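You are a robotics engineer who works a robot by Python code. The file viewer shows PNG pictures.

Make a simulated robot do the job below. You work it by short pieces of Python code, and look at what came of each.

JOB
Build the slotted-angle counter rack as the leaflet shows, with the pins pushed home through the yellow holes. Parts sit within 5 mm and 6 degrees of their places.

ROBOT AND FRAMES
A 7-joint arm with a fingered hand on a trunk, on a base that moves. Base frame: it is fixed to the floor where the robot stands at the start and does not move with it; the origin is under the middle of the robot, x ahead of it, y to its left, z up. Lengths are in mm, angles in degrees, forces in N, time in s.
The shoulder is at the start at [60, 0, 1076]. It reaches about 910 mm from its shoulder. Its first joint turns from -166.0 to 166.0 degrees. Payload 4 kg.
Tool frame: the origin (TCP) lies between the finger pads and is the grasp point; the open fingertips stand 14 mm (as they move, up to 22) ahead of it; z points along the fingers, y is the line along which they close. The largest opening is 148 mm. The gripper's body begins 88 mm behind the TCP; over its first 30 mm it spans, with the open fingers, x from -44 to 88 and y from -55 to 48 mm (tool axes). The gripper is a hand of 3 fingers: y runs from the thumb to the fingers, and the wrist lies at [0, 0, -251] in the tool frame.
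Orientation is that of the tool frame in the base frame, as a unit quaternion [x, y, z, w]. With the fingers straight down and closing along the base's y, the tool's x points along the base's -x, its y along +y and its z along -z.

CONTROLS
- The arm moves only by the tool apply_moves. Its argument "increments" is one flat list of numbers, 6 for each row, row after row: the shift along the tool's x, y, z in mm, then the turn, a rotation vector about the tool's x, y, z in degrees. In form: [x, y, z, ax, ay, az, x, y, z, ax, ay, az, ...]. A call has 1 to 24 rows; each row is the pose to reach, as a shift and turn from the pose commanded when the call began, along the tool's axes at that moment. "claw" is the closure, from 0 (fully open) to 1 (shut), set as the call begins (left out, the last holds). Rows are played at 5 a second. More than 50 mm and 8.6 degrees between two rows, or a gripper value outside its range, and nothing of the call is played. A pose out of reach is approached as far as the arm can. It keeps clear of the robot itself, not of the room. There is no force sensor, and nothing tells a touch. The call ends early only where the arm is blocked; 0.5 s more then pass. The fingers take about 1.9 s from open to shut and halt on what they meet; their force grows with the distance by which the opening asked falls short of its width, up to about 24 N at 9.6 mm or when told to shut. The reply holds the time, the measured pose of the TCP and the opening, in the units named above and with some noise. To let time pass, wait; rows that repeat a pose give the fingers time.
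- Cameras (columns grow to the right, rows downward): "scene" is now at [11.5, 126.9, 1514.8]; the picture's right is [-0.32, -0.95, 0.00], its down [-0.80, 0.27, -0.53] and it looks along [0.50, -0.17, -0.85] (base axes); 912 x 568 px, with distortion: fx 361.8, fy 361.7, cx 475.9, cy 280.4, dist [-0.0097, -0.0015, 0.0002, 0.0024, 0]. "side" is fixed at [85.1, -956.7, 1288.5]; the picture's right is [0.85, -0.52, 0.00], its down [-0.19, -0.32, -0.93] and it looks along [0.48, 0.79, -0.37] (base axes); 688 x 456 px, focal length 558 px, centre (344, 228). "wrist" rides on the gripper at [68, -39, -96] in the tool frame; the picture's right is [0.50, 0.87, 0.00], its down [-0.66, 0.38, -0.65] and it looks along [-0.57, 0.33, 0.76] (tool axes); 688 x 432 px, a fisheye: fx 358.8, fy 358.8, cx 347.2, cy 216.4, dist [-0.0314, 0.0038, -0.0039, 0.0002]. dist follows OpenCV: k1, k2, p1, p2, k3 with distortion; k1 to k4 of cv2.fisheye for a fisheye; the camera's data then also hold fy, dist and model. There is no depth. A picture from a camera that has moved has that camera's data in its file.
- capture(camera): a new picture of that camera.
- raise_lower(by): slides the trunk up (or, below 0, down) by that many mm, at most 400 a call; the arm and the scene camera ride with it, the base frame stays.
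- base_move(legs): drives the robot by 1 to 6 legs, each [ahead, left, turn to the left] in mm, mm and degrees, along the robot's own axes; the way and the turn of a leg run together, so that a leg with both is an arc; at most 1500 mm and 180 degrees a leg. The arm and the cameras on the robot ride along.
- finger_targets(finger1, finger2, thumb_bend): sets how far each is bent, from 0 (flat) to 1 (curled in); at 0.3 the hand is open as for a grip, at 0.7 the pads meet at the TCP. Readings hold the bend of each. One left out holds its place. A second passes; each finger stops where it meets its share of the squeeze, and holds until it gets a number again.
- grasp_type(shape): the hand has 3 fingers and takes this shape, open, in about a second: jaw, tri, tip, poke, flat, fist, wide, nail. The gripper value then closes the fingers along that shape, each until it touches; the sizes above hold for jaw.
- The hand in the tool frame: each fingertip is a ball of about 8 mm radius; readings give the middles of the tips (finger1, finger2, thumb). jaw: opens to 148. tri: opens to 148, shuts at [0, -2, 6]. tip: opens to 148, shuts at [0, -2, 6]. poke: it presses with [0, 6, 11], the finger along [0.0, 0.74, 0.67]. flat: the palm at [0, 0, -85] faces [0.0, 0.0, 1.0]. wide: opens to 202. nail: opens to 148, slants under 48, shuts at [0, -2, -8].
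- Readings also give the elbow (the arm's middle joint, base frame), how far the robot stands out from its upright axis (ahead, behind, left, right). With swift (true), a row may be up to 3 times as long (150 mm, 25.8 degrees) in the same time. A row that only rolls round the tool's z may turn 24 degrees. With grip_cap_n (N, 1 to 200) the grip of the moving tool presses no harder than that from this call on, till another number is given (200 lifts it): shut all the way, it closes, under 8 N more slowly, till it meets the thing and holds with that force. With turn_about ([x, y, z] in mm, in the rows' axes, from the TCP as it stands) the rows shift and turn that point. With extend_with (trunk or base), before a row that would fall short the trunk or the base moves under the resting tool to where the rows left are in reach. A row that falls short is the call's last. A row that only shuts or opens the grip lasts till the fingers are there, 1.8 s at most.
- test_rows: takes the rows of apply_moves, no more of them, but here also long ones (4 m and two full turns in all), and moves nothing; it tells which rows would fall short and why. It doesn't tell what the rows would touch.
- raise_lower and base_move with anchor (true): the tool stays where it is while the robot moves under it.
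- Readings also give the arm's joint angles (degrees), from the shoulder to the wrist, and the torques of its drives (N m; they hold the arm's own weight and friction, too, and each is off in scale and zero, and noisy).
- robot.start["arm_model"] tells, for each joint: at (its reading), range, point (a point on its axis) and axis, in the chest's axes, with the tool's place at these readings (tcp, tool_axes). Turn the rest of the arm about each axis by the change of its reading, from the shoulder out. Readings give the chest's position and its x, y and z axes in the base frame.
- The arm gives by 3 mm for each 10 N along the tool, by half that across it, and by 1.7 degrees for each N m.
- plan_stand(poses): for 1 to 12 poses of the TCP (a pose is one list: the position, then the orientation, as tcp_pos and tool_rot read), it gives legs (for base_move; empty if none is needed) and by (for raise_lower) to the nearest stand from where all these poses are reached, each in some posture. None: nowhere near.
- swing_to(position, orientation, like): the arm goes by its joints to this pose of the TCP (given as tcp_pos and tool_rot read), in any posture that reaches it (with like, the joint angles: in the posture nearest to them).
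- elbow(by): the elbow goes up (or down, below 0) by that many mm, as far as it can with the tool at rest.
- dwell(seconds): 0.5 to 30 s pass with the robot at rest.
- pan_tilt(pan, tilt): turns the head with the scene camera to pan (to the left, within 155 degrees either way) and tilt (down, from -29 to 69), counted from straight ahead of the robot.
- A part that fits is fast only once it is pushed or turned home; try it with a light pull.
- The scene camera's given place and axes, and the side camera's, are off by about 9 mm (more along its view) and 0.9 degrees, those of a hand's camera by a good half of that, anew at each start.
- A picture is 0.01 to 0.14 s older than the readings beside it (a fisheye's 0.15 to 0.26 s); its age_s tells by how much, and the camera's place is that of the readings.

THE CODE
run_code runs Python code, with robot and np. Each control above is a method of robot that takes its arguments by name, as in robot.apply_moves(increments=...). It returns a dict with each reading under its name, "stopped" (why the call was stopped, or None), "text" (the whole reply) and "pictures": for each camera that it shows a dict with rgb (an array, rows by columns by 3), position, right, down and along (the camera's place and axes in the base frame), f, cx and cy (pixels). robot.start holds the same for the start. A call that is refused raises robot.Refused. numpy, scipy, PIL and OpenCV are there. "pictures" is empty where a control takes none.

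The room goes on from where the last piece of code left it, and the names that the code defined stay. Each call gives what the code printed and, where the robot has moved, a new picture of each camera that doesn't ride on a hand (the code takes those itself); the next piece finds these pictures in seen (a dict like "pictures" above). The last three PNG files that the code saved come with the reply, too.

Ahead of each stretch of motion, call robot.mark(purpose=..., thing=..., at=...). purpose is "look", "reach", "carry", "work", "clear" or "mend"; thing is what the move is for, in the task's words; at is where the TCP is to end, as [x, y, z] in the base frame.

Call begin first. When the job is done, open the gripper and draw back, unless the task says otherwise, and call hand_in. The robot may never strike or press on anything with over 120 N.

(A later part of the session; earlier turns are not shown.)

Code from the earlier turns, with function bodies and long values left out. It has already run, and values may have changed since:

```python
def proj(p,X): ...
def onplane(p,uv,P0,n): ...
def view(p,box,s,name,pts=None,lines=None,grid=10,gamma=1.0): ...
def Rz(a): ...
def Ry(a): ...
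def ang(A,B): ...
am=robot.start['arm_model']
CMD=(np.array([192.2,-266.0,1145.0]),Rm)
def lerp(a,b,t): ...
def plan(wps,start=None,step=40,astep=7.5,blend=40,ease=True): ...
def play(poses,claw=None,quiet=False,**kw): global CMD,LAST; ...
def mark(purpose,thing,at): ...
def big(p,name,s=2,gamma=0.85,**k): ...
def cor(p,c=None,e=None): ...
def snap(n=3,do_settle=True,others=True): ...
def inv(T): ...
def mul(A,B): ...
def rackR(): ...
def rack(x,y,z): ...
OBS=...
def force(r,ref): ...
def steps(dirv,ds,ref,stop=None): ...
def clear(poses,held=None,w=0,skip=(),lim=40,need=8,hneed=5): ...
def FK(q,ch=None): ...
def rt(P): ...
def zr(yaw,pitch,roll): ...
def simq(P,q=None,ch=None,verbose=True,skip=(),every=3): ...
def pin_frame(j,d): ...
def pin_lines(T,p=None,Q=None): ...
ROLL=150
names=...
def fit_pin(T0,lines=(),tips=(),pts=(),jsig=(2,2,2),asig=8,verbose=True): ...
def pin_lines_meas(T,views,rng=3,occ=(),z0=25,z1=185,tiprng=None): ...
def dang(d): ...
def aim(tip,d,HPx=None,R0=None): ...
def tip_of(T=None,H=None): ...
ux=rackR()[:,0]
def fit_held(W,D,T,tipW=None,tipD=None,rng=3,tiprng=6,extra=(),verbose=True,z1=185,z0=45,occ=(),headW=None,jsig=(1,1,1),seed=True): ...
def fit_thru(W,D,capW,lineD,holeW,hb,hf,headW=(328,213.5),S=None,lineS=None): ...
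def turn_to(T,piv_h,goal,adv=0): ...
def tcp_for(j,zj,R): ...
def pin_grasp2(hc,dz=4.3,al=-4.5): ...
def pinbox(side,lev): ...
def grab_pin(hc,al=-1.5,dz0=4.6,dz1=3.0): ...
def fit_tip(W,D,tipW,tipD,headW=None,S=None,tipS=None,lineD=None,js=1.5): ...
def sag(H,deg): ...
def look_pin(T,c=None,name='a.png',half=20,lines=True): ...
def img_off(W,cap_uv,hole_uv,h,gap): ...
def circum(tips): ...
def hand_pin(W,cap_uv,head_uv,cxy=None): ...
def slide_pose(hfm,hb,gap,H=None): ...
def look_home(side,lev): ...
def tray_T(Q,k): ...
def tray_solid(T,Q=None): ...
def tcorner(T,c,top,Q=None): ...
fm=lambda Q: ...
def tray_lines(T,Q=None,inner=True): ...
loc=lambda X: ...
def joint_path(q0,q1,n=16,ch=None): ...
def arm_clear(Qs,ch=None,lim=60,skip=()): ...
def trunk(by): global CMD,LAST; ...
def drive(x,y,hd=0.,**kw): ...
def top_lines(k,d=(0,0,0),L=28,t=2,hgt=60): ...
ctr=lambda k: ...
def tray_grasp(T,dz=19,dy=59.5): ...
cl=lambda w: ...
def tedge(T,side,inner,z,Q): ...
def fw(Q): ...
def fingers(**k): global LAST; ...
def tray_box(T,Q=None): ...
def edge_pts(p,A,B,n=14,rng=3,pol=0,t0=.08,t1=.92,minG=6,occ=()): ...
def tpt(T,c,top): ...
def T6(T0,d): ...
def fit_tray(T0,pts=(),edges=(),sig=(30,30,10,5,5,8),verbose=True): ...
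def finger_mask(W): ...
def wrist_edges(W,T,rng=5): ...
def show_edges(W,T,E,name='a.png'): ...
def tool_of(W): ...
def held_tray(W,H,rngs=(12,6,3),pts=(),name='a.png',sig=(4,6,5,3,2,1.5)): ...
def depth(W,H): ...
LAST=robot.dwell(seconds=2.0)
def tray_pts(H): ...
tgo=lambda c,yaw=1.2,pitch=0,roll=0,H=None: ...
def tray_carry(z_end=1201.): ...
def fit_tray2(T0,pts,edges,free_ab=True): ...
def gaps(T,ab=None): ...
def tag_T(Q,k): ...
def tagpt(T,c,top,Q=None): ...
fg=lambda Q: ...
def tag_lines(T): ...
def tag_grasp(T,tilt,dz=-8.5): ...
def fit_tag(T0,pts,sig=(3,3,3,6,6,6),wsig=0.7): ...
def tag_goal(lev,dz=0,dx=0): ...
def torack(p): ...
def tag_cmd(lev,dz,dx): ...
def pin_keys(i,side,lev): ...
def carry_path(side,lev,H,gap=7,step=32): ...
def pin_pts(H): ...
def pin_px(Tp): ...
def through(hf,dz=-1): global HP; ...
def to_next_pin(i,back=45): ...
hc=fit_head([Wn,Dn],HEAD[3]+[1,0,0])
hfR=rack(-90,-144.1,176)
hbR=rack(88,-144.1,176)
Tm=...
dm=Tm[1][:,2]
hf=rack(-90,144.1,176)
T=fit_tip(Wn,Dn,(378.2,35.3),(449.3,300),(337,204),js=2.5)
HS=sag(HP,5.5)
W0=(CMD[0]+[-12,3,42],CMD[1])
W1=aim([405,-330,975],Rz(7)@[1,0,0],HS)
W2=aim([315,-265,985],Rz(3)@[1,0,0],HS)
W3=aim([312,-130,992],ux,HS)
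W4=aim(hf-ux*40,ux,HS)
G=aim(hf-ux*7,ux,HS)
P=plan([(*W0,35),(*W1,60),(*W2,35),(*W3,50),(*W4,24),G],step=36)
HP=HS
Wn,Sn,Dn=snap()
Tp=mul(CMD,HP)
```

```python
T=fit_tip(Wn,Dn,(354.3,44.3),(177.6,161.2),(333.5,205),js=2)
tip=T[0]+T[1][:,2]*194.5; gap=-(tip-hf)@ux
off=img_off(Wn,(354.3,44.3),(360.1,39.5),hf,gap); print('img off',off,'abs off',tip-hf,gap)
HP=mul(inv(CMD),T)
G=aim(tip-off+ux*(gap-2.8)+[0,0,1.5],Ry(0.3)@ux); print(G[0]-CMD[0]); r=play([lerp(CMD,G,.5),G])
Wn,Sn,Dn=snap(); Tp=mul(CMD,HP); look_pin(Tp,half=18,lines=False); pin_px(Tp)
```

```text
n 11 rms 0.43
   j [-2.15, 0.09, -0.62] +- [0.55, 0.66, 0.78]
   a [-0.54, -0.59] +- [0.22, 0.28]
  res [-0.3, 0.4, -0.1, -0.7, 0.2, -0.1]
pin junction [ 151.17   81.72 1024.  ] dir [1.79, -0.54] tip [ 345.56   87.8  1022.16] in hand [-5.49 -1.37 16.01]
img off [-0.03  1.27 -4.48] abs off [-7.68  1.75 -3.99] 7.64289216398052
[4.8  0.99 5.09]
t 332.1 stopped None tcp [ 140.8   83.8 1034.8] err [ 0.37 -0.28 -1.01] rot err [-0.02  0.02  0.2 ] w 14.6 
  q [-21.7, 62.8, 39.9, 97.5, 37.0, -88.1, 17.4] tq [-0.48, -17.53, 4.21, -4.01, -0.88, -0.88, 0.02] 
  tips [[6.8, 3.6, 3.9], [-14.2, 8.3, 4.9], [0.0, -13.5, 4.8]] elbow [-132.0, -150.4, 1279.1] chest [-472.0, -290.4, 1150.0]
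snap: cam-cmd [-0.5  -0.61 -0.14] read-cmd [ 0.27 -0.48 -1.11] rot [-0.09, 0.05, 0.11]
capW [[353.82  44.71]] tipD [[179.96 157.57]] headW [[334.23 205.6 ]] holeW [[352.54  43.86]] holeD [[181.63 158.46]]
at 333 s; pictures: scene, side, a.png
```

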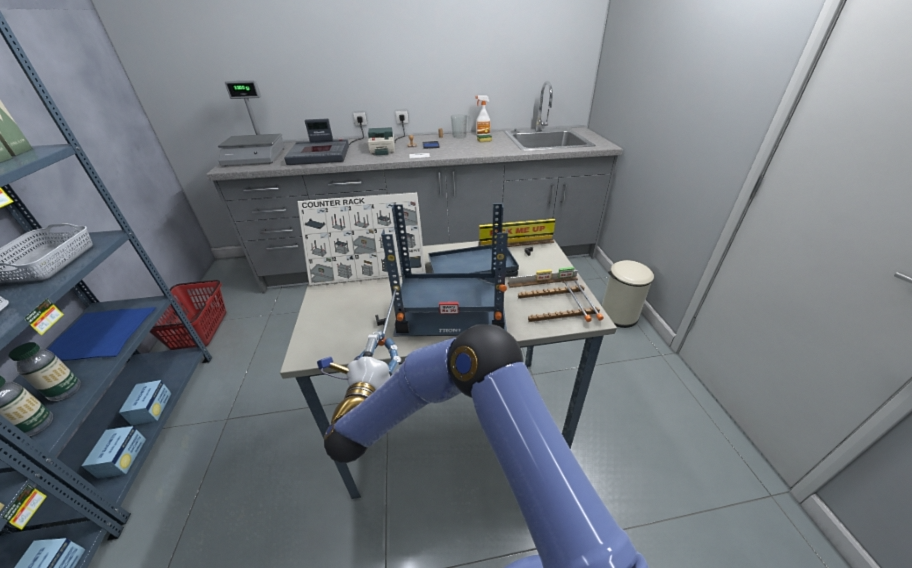

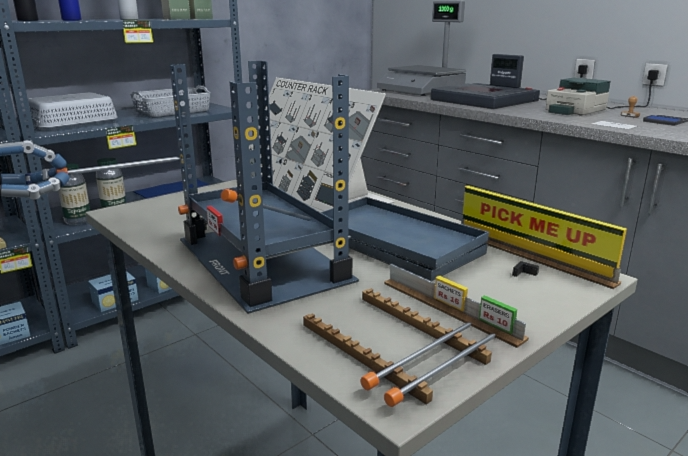

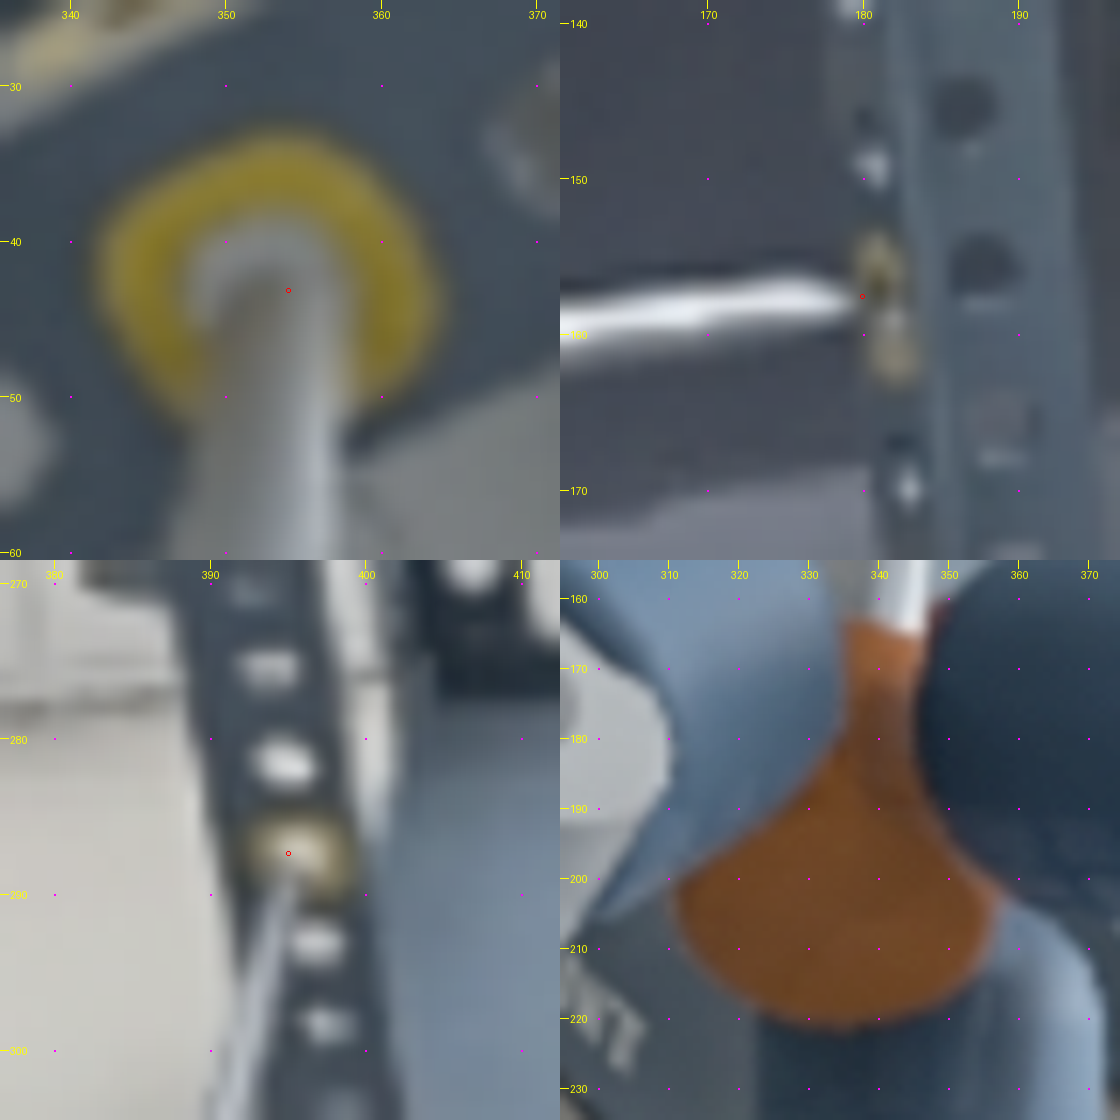

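```python
off=img_off(Wn,(353.8,45.5),(352.8,43),hf,3); print(off)
mark('work','pin',CMD[0]+ux*197); REF=LAST
play([(CMD[0]-off*0.7+[0,0,0.3]+ux*4,CMD[1])],quiet=True)
F=steps(ux,[5,14],REF,stop=3)
if -(F@ux)<3:
    through(hf,-0.8); hb=rack(88,144.1,176)
    G=slide_pose(hf+[0,0,0.8],hb,6); print(G[0]-CMD[0],ang(G[1],CMD[1]))
    P=plan([G],step=22); r=play(P)
Wn,Sn,Dn=snap(); Tp=mul(CMD,HP); look_pin(Tp,c=hb,half=18,lines=False); pin_px(Tp); print('hbW',proj(cor(Wn),hb),'hbD',proj(cor(Dn),hb)); big(Wn,'b.png',2)
view(cor(Dn),(180,130,280,175),11,'c.png',gamma=0.7,lines=pin_lines(pin_frame(hf,ux),cor(Dn)))
```

```text
[ 0.01 -0.56  1.06]
cmd 5.0 moved 4.9 F [ 0.52 -0.04 -0.4 ] t 333.9
cmd 14.0 moved 14.2 F [-0.44 -0.35  0.12] t 334.7
dir [0.87, -1.08] j [ 173.96   83.32 1028.71]
[156.66   2.16  -3.04] 1.0940460939939345
t 337.0 stopped None tcp [ 314.7   87.  1031.2] err [-0.37 -0.02 -1.13] rot err [-0.13  0.07  0.23] w 14.9 
  q [-22.1, 76.9, 34.9, 56.7, 31.9, -60.5, 6.2] tq [-0.43, -20.79, 2.83, -5.68, -0.85, -0.53, 0.06] 
  tips [[5.7, 3.7, 3.3], [-13.5, 8.9, 4.8], [0.0, -13.5, 4.8]] elbow [-107.5, -143.2, 1199.8] chest [-472.7, -290.2, 1151.1]
snap: cam-cmd [-1.25 -0.45 -0.53] read-cmd [-0.47  0.08 -1.13] rot [-0.13, 0.06, 0.1]
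capW [[352.07  47.  ]] tipD [[264.71 147.43]] headW [[335.15 204.82]] holeW [[341.21 149.52]] holeD [[181.63 158.46]]
hbW [[352.75  43.54]] hbD [[267.38 146.93]]
at 337 s; pictures: scene, side, a.png, b.png, c.png
```

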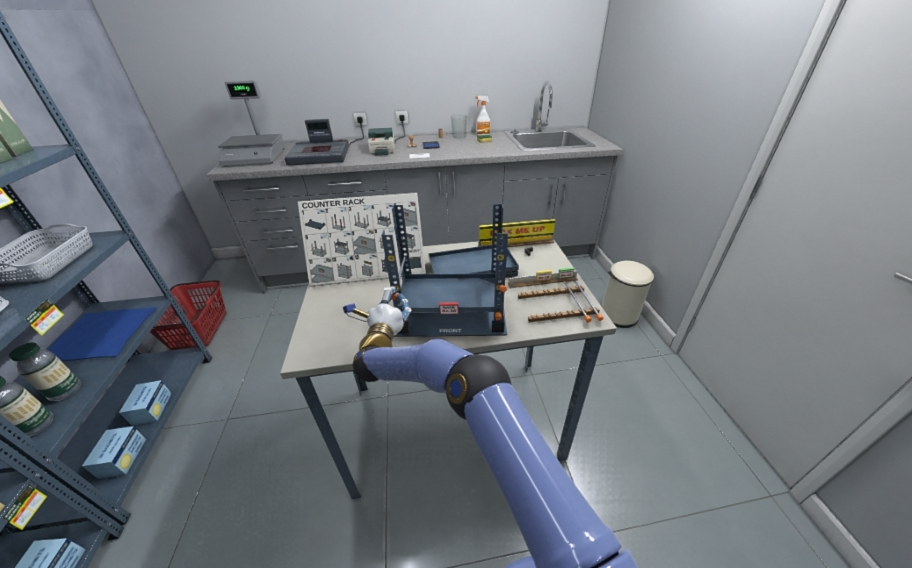

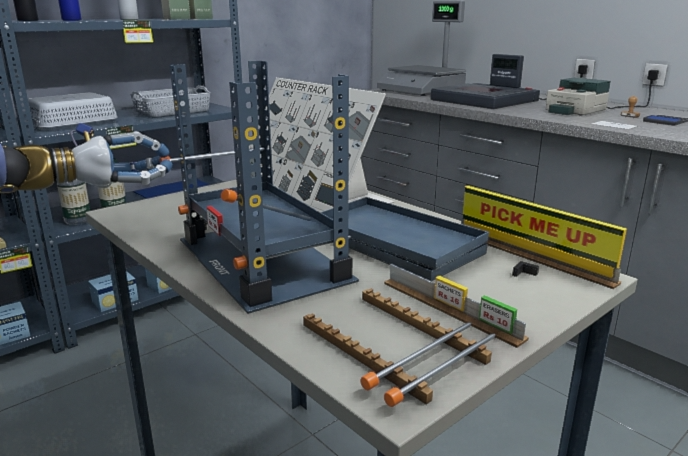

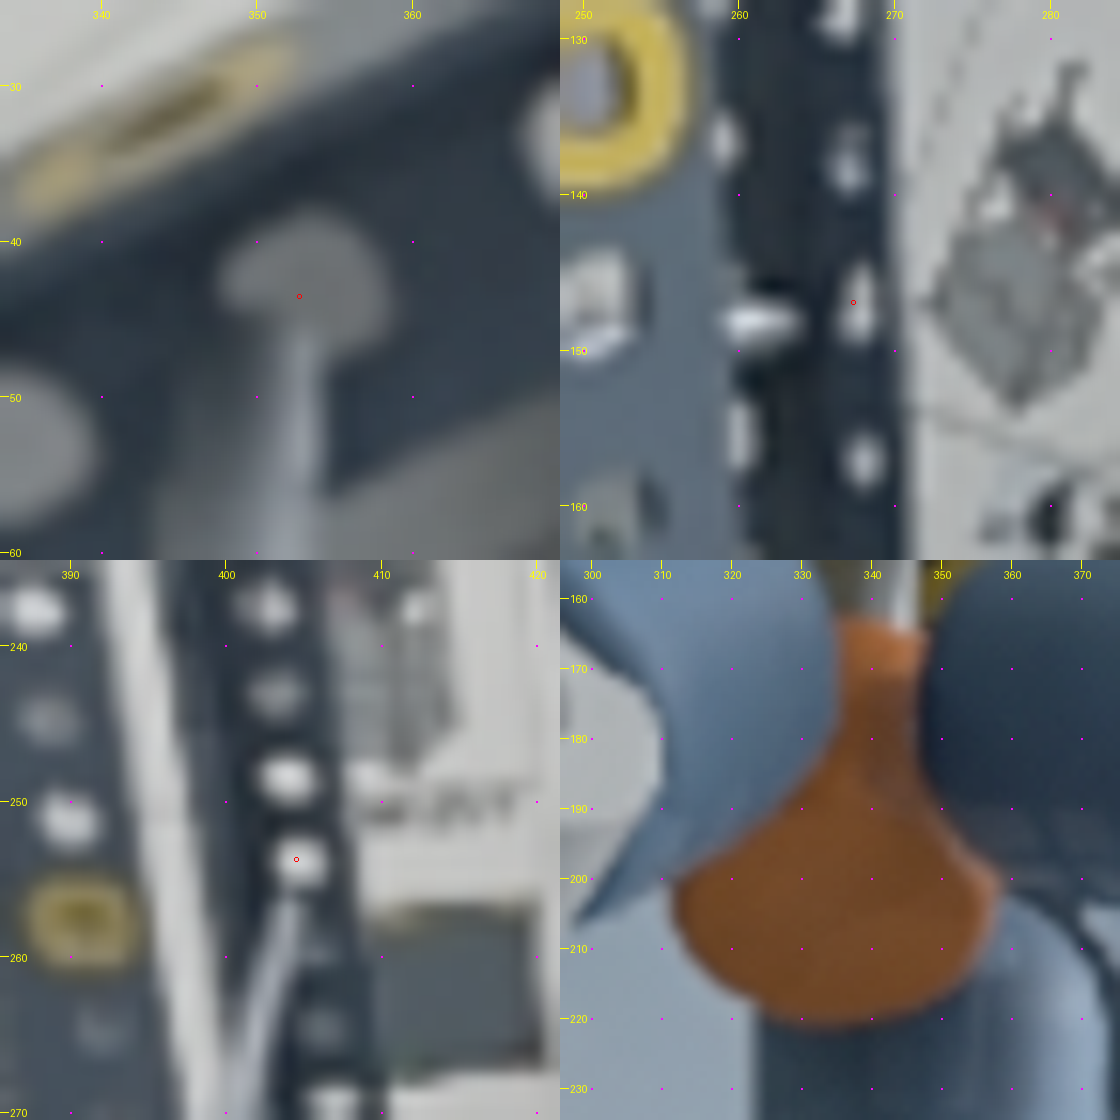

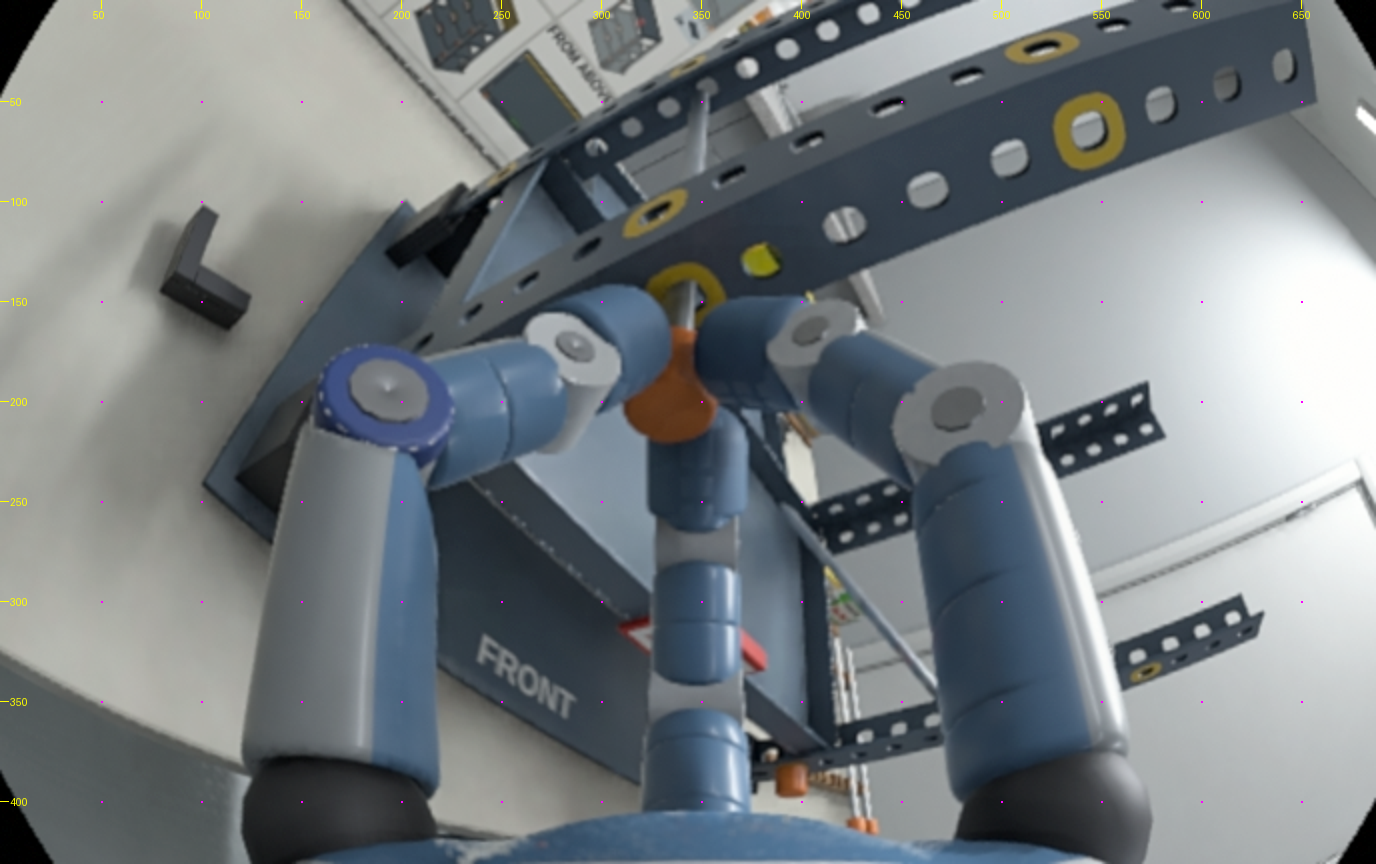

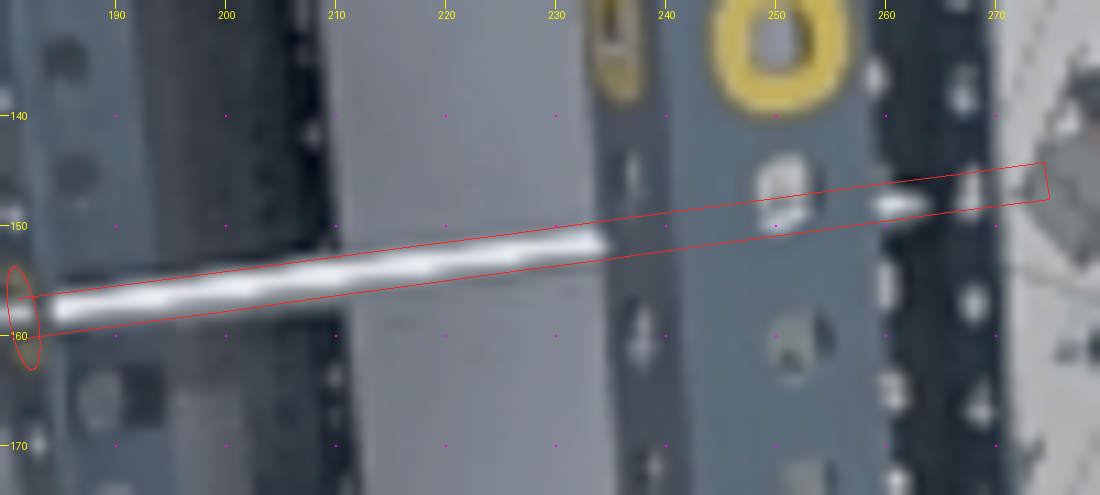

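```python
T=fit_tip(Wn,Dn,(350.3,48.7),(264,148.3),(334.5,205),js=1.5)
tip=T[0]+T[1][:,2]*194.5; print('tip-hb',tip-hb,'at front hole',T[0]+T[1][:,2]*((hf-T[0])@ux)-hf)
HP=mul(inv(CMD),T); gap=-(tip-hb)@ux
off=img_off(Wn,(350.3,48.7),(353.1,43.1),hb,gap); print(off,gap)
G=turn_to(T,hf,tip-off+[0,0,0.6],adv=gap-3.5); print(G[0]-CMD[0],ang(G[1],CMD[1]))
REF=LAST; r=play([G]); print(force(r,REF))
Wn,Sn,Dn=snap(); Tp=mul(CMD,HP); look_pin(Tp,c=hb,half=18,lines=False); pin_px(Tp); print('hbW',proj(cor(Wn),hb),'hbD',proj(cor(Dn),hb))
```

```text
n 11 rms 0.34
   j [0.08, -0.63, -1.0] +- [0.53, 0.65, 0.81]
   a [-0.57, 0.26] +- [0.21, 0.27]
  res [0.0, -0.3, 0.7, 0.2, 0.0, 0.1]
pin junction [ 329.74   86.19 1026.04] dir [0.94, -0.61] tip [ 524.2    89.37 1023.98] in hand [-5.16 -1.9  15.01]
tip-hb [-7.   -0.41 -2.16] at front hole [-0.01  0.53 -0.35]
[ 0.01 -0.63 -2.73] 7.009727430121204
[ 3.39 -0.07 -0.71] 1.136507065937302
t 338.2 stopped None tcp [ 316.6   86.5 1031.8] err [-1.86 -0.44  0.18] rot err [-0.23  0.14 -0.12] w 15.2 
  q [-22.4, 77.8, 34.4, 55.2, 30.8, -60.3, 6.9] tq [0.11, -21.31, 2.49, -5.27, -0.71, -0.55, 0.04] 
  tips [[7.5, 4.2, 5.5], [-13.5, 8.9, 4.8], [0.0, -13.5, 4.8]] elbow [-112.0, -142.1, 1194.2] chest [-472.7, -290.2, 1151.2]
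[-0.69 -0.01  0.01]
snap: cam-cmd [-0.82 -1.06 -0.06] read-cmd [-1.76 -0.54  0.18] rot [-0.13, 0.21, -0.06]
capW [[349.88  47.8 ]] tipD [[265.72 146.53]] headW [[333.1 204.6]] holeW [[339.69 153.12]] holeD [[181.63 158.46]]
hbW [[349.16  46.2 ]] hbD [[267.38 146.93]]
at 339 s; pictures: scene, side, a.png
```

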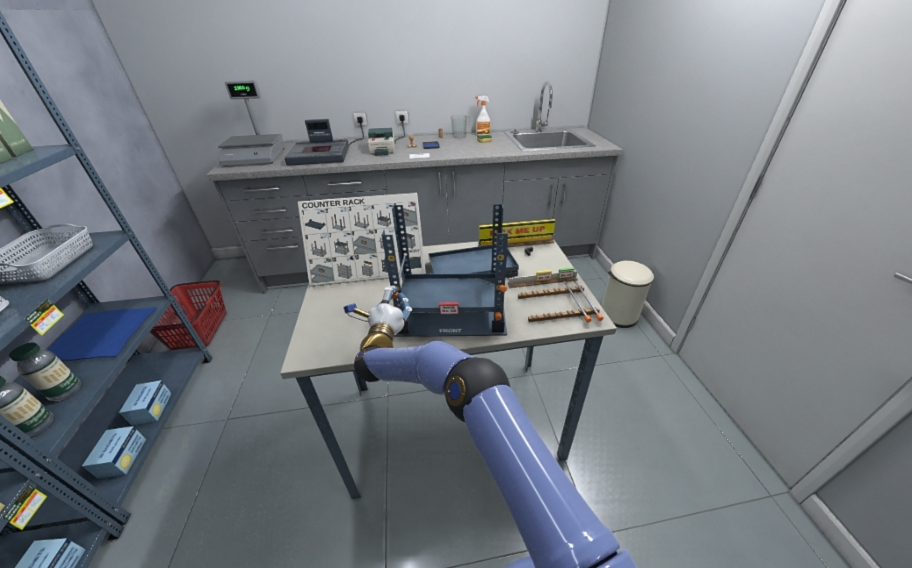

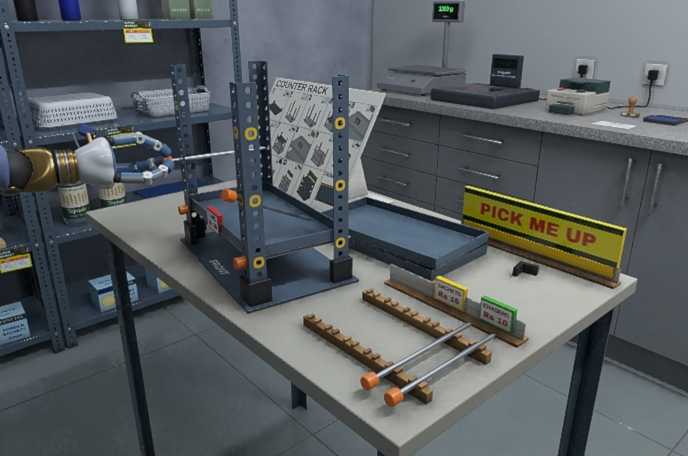

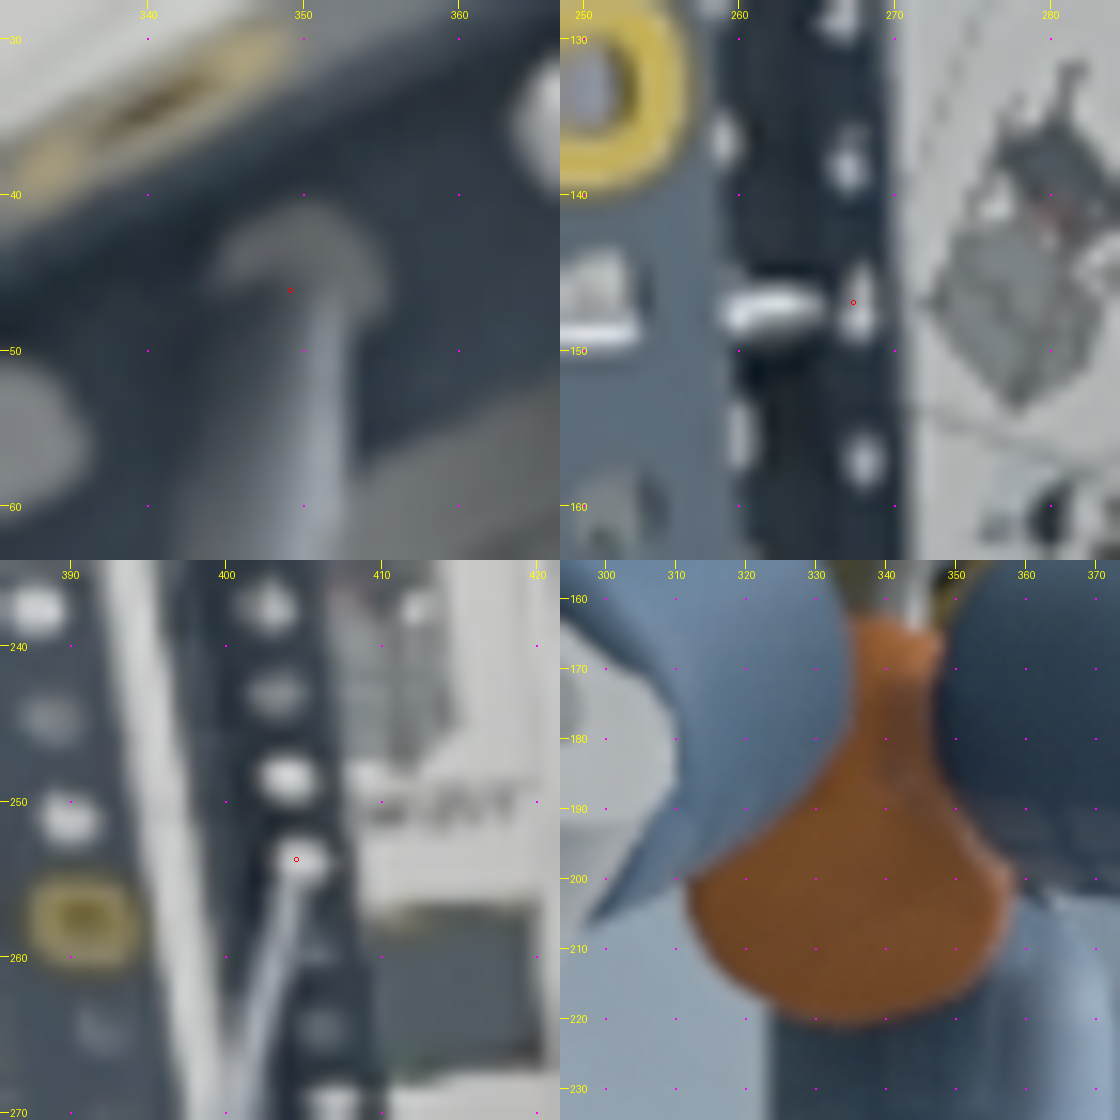

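```python
REF=LAST; print('to go',(hf-mul(CMD,HP)[0])@ux)
steps(ux,[5,10,16,19.5,21.5],REF,stop=4)
Wn,Sn,Dn=snap(do_settle=False); look_home(1,1)
```

```text
to go 19.98778944977007
cmd 5.0 moved 4.3 F [ 0.2  -0.5   0.44] t 339.4
cmd 10.0 moved 9.6 F [-0.78 -0.44  0.59] t 340.1
cmd 16.0 moved 16.5 F [-0.49 -0.61  0.77] t 340.8
cmd 19.5 moved 19.6 F [-0.86 -0.49  0.74] t 341.5
cmd 21.5 moved 20.3 F [-2.14 -0.88  0.71] t 342.2
snap: cam-cmd [-1.78 -0.98 -0.34] read-cmd [-1.15 -0.99 -0.62] rot [-0.11, 0.13, -0.17]
at 342 s; pictures: scene, side, a.png
```

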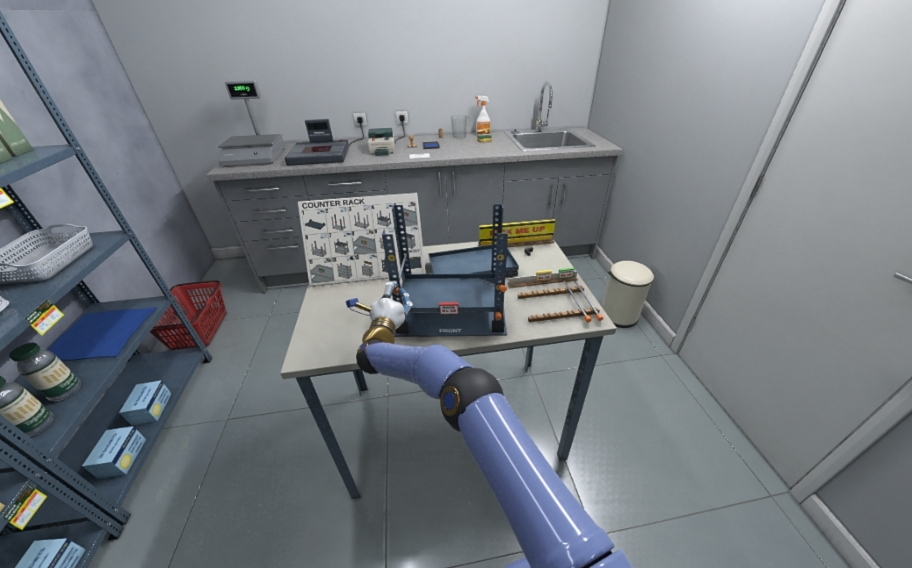

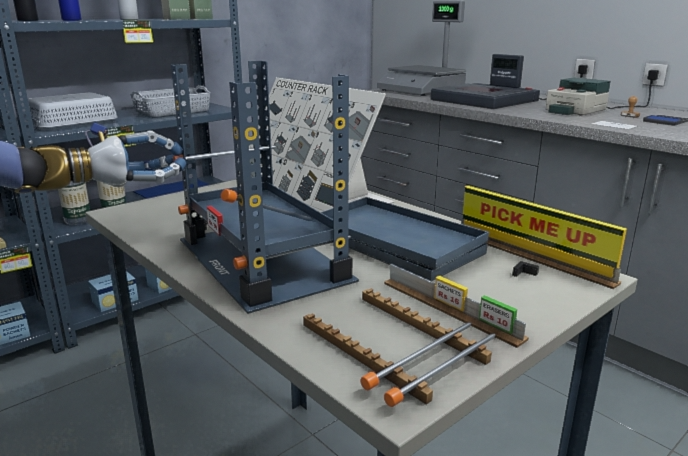

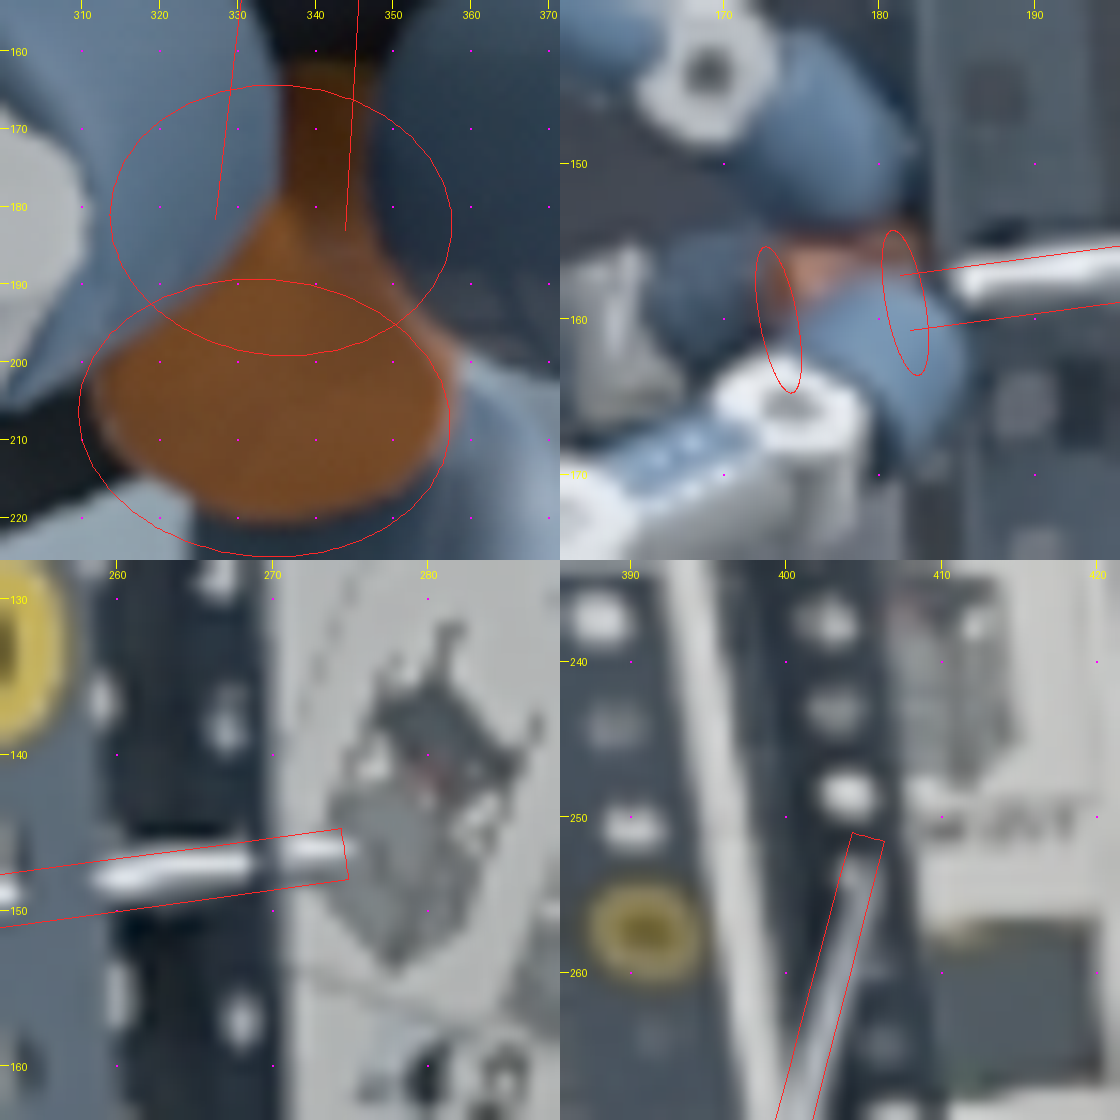

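```python
OBS['pin1L']=(rack(-1,144.1,175),rackR(),np.array([105.,9,9]))
def release_pin():
    "open well, then draw straight back with the hand centred on the head"
    p0,R0=CMD; hh=HP[0]-HP[1][:,2]*7.75; sh=R0@np.array([hh[0],hh[1],0])+[0,0,-1]; sh-=ux*(sh@ux)
    r=play([CMD],claw=cl(36),quiet=True); print('open',r['gripper_width'],'shift',sh)
    return (p0+sh-ux*5,R0),(p0+sh-ux*45,R0)
hcm=Tm[0]-dm*7.75
Rm=zr(19.5,90-24,ROLL); gm=(hcm-dm*3-Rm[:,2]*6,Rm); hovm=(gm[0]-Rm[:,2]*30,Rm)
p0,R0=CMD
A=(p0-ux*45,R0); B=(hovm[0]-Rm[:,2]*25,Rm); M=lerp(A,B,0.5); M=(M[0]-ux*5,M[1])
P=plan([(*A,15),(*M,80),(*B,20),hovm],step=38); clear(P[2:],w=30,need=5); simq(P+[gm],every=4); rt(P+[gm])
clear([hovm,lerp(hovm,gm,.5),gm],w=26,skip=('pin1R',),need=-5); print(gm[0])
```

```text
10 rows; clearances {('pin1L', 'hand'): (37, 0.0, 15), ('pin1R', 'hand'): (17, 9.0, 15), ('postFR', 'hand'): (31, 9.0, 5)}
0 [-37  71 -34  26  24  62 -46] err 78.7 elbow [-141. -104. 1230.]
1 [-32  77 -32   9  22  74 -44] err 52.6 elbow [-121. -125. 1195.]
2 [-33  69 -28  26  20  67 -52] err 46.0 elbow [-132. -124. 1243.]
3 [-26  75 -24   9  19  79 -54] err 37.2 elbow [-107. -156. 1204.]
4 [-26  67 -22  26  17  73 -62] err 34.8 elbow [-117. -160. 1253.]
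5 [-20  74 -22   9  19  85 -64] err 30.8 elbow [ -95. -189. 1211.]
6 [-21  66 -29  26  26  79 -74] err 32.7 elbow [-107. -190. 1257.]
7 [-14  74 -39   9  38  91 -76] err 32.9 elbow [ -87. -229. 1219.]
8 [-17  67 -45  26  42  86 -87] err 38.2 elbow [-100. -217. 1259.]
9 [ -7  72 -37   9  36  95 -85] err 42.5 elbow [ -83. -268. 1226.]
10 [-12  66 -40  26  37  87 -92] err 55.6 elbow [ -96. -245. 1261.]
11 [ -6  73 -38   9  37  94 -87] err 60.6 elbow [ -82. -274. 1221.]
12 [-14  69 -48  26  45  85 -93] err 81.3 elbow [ -93. -236. 1248.]
forearm clearance {} max q4 26
every row is in reach
3 rows; clearances {('postFR', 'hand'): (6, 2.0, 5)}
[ 331.14 -213.76 1042.32]
at 342 s; pictures: scene, side
```

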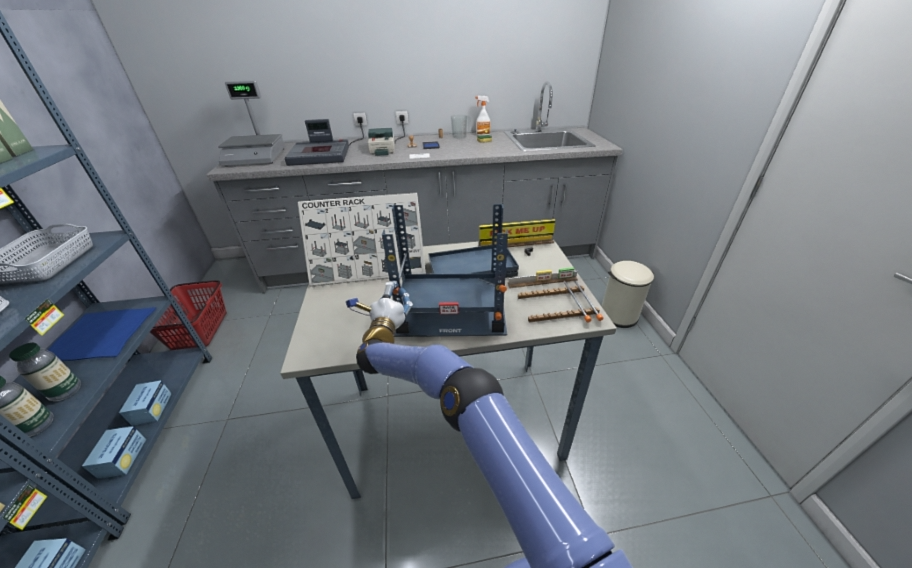

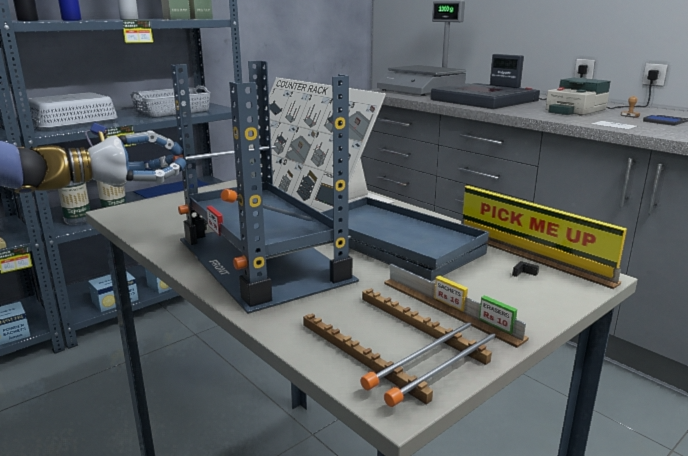

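```python
RM_=Rm; ta=np.array(am['tool_axes'],float); best=None
for cand in (ta,ta.T):
    U,_,Vt=np.linalg.svd(cand); Rm=U@Vt; C=FK(LAST['joint angles'])[0]; e=ang(C[1],CMD[1]); print(e,C[0]-CMD[0])
    if best is None or e<best[0]: best=(e,Rm)
Rm=best[1]
simq(P+[gm],every=3)
import types
used=set()
for k,v in list(globals().items()):
    if isinstance(v,types.FunctionType):
        def names(co):
            s=set(co.co_names)
            for c in co.co_consts:
                if isinstance(c,types.CodeType): s|=names(c)
            return s
        used|={n for n in names(v.__code__) if n in globals() and not callable(globals()[n]) and not isinstance(globals()[n],types.ModuleType)}
print(sorted(used))
```

```text
0.251889602329524 [-0.12 -0.04 -1.4 ]
0.24479250641190495 [-0.12 -0.04 -1.4 ]
0 [-23  78  34  54  31 -59   7] err 0.0 elbow [-112. -140. 1190.]
3 [ -8  62  34  86  25 -59  17] err 0.0 elbow [-107. -227. 1282.]
6 [ 10  51  35 100  13 -43  24] err 0.0 elbow [-132. -316. 1338.]
9 [ 31  48  42 101  -7 -22  32] err 0.0 elbow [-168. -404. 1356.]
12 [ 27  56  41  87 -10 -15  31] err 0.0 elbow [-138. -399. 1317.]
forearm clearance {} max q4 102
['BETA', 'CAL', 'CIRC', 'CMD', 'CORN', 'D0', 'D9', 'Dn', 'E9', 'ES', 'EW', 'F9', 'FH', 'FIX', 'GP', 'GQ', 'HEAD', 'HG', 'HP', 'HTc', 'KI', 'LAST', 'LIM', 'LM', 'LOG', 'LY', 'MP', 'MS', 'MSHUT', 'OB2', 'OBS', 'PIN', 'PIN_YAW', 'PLACED', 'PP', 'PRI', 'PT', 'QP', 'REF', 'ROLL', 'Rdown', 'Rm', 'S0', 'S9', 'SG', 'Sn', 'T', 'TQ', 'Tp9', 'Tt', 'W1', 'W2', 'W3', 'W5', 'W7', 'W8', 'W9', 'WP', 'WR', 'WV', 'Wn', 'Wt', 'ZT', 'am', 'c_', 'hf', 'lf_r', 'lf_up', 'nsym', 'occ9', 'pu', 'q', 'r_', 'robot', 'ux', 'views', 'x']
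at 342 s; pictures: none, as the robot has not moved
```

```python
mark('clear','pin',CMD[0]-ux*45)
A0,A=release_pin()
play([A0]+plan([A],start=A0,step=22,ease=False),quiet=True)
B=(hovm[0]-RM_[:,2]*25,RM_); M=lerp(A,B,0.5); M=(M[0]-ux*5,M[1])
P=plan([(*M,80),(*B,20),hovm],step=38); clear(P,w=30,need=5)
mark('mend','pin',gm[0]); r=play(P,claw=cl(28))
Wn,Sn,Dn=snap(); look_pin(Tm,c=hcm,half=36)
view(cor(Dn),(165,135,285,175),9,'c.png',gamma=0.7,lines=pin_lines(pin_frame(hf+[0,0,-1],ux),cor(Dn)))
```

```text
open 40.6 shift [ 0.02 -0.99 -6.78]
11 rows; clearances {('pin1L', 'hand'): (29, 0.0, 15), ('pin1R', 'hand'): (17, 10.0, 15), ('postFR', 'hand'): (31, 10.0, 5)}
t 347.4 stopped None tcp [ 304.3 -222.9 1055. ] err [-1.01  0.01  0.48] rot err [0.   0.03 0.15] w 28.8 
  q [31.4, 52.5, 43.7, 94.2, -8.8, -16.7, 30.2] tq [-0.35, -16.75, 4.63, -5.0, -0.07, -0.87, 0.0] 
  tips [[19.2, 10.9, 5.9], [-19.2, 11.3, 5.9], [-0.1, -21.8, 5.6]] elbow [-159.4, -411.8, 1332.9] chest [-471.9, -291.6, 1150.4]
snap: cam-cmd [ 0.33 -2.24  0.85] read-cmd [-0.91  0.21  0.18] rot [-0.05, -0.02, 0.04]
at 348 s; pictures: scene, side, a.png, c.png
```

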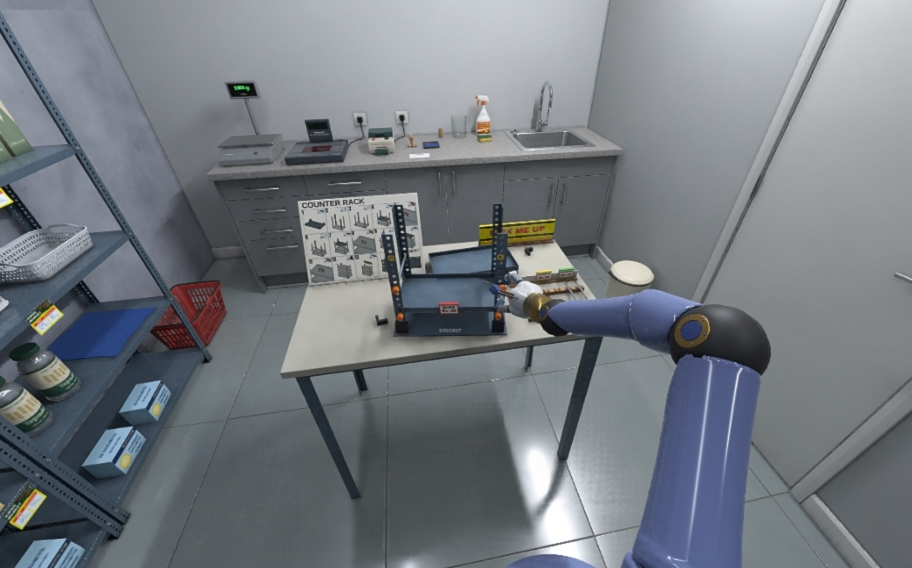

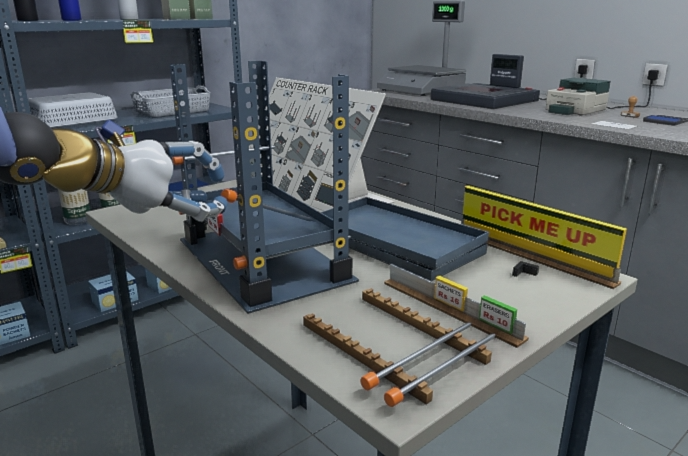

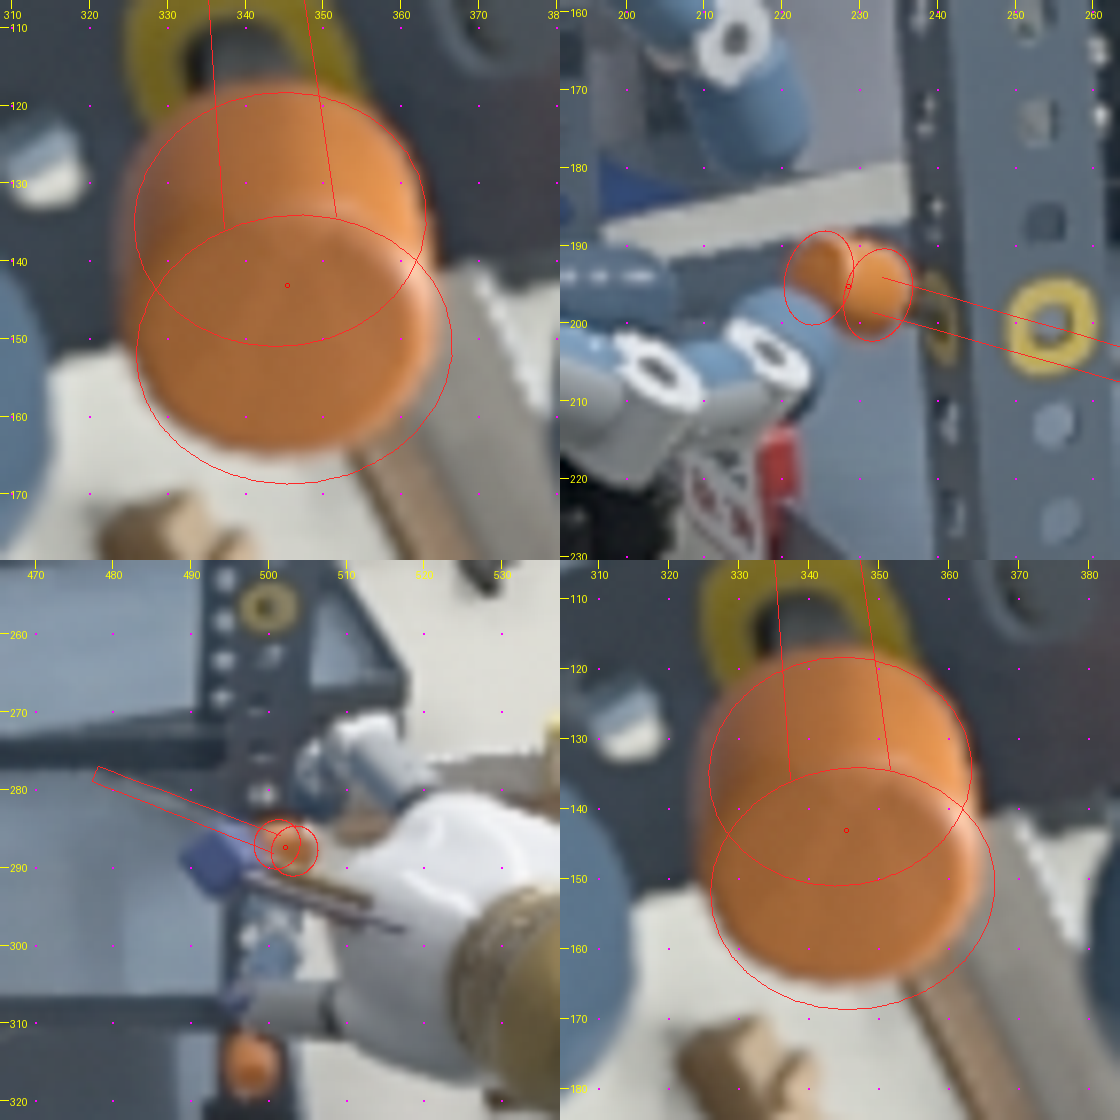

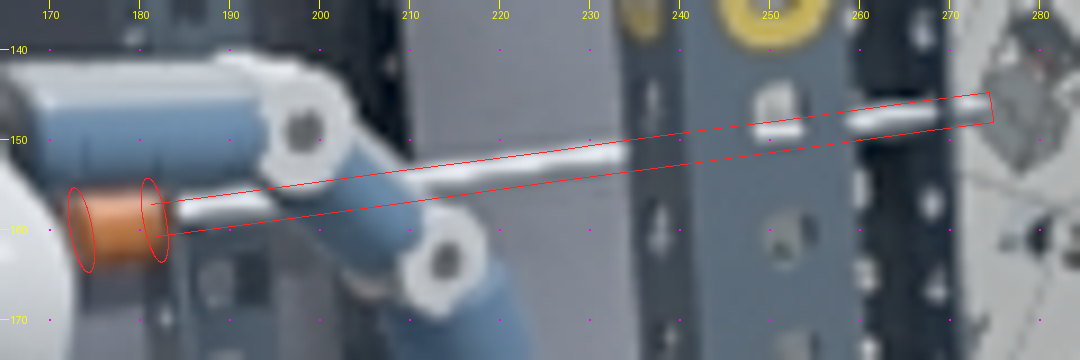

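```python
w_=cor(Wn); uv=proj(w_,hcm)[0]+[-1.5,-2.3]; hcw=onplane(w_,uv,hcm,dm)[0]; print(hcw-hcm)
hc2=(hcw+hcm)/2+ (hcw-hcm)*0.2
gm=(hc2-dm*2.5-RM_[:,2]*6,RM_); play(plan([gm],step=13),quiet=True); REF=LAST
r=play([gm],claw=1); print(force(r,REF),circum(np.array(r['fingertips'])))
HP=mul(inv(gm),pin_frame(hc2+dm*7.75,dm))
Wn,Sn,Dn=snap(do_settle=False); Tp=mul(CMD,HP); look_pin(Tp); hf,hb=hfR,hbR; pin_px(Tp)
view(cor(Dn),(205,170,345,240),8,'b.png',gamma=0.7,lines=pin_lines(Tp,cor(Dn)))
```

```text
[-0.5   1.32  0.04]
t 350.9 stopped None tcp [ 332.1 -213.  1040.7] err [ 0.89 -0.33 -1.43] rot err [0.09 0.13 0.17] w 14.3 
  q [27.1, 56.3, 41.6, 87.3, -8.1, -14.8, 29.5] tq [-0.51, -19.67, 5.61, -6.36, -0.15, -1.38, 0.02] 
  tips [[11.7, 6.6, 5.1], [-12.3, 6.4, 4.9], [0.3, -13.1, 4.6]] elbow [-137.2, -400.6, 1315.8] chest [-471.4, -291.4, 1150.4]
[ 0.49  0.24 -3.16] (array([-0.25,  0.37]), np.float64(13.477287320311378))
snap: cam-cmd [ 0.33 -1.92  0.75] read-cmd [ 0.89 -0.33 -1.43] rot [-0.04, 0.03, 0.0]
capW [[333.49  49.63]] tipD [[310.64 218.84]] headW [[346.71 194.92]] holeW [[340.64 150.18]] holeD [[240.28 199.46]]
at 351 s; pictures: scene, side, a.png, b.png
```

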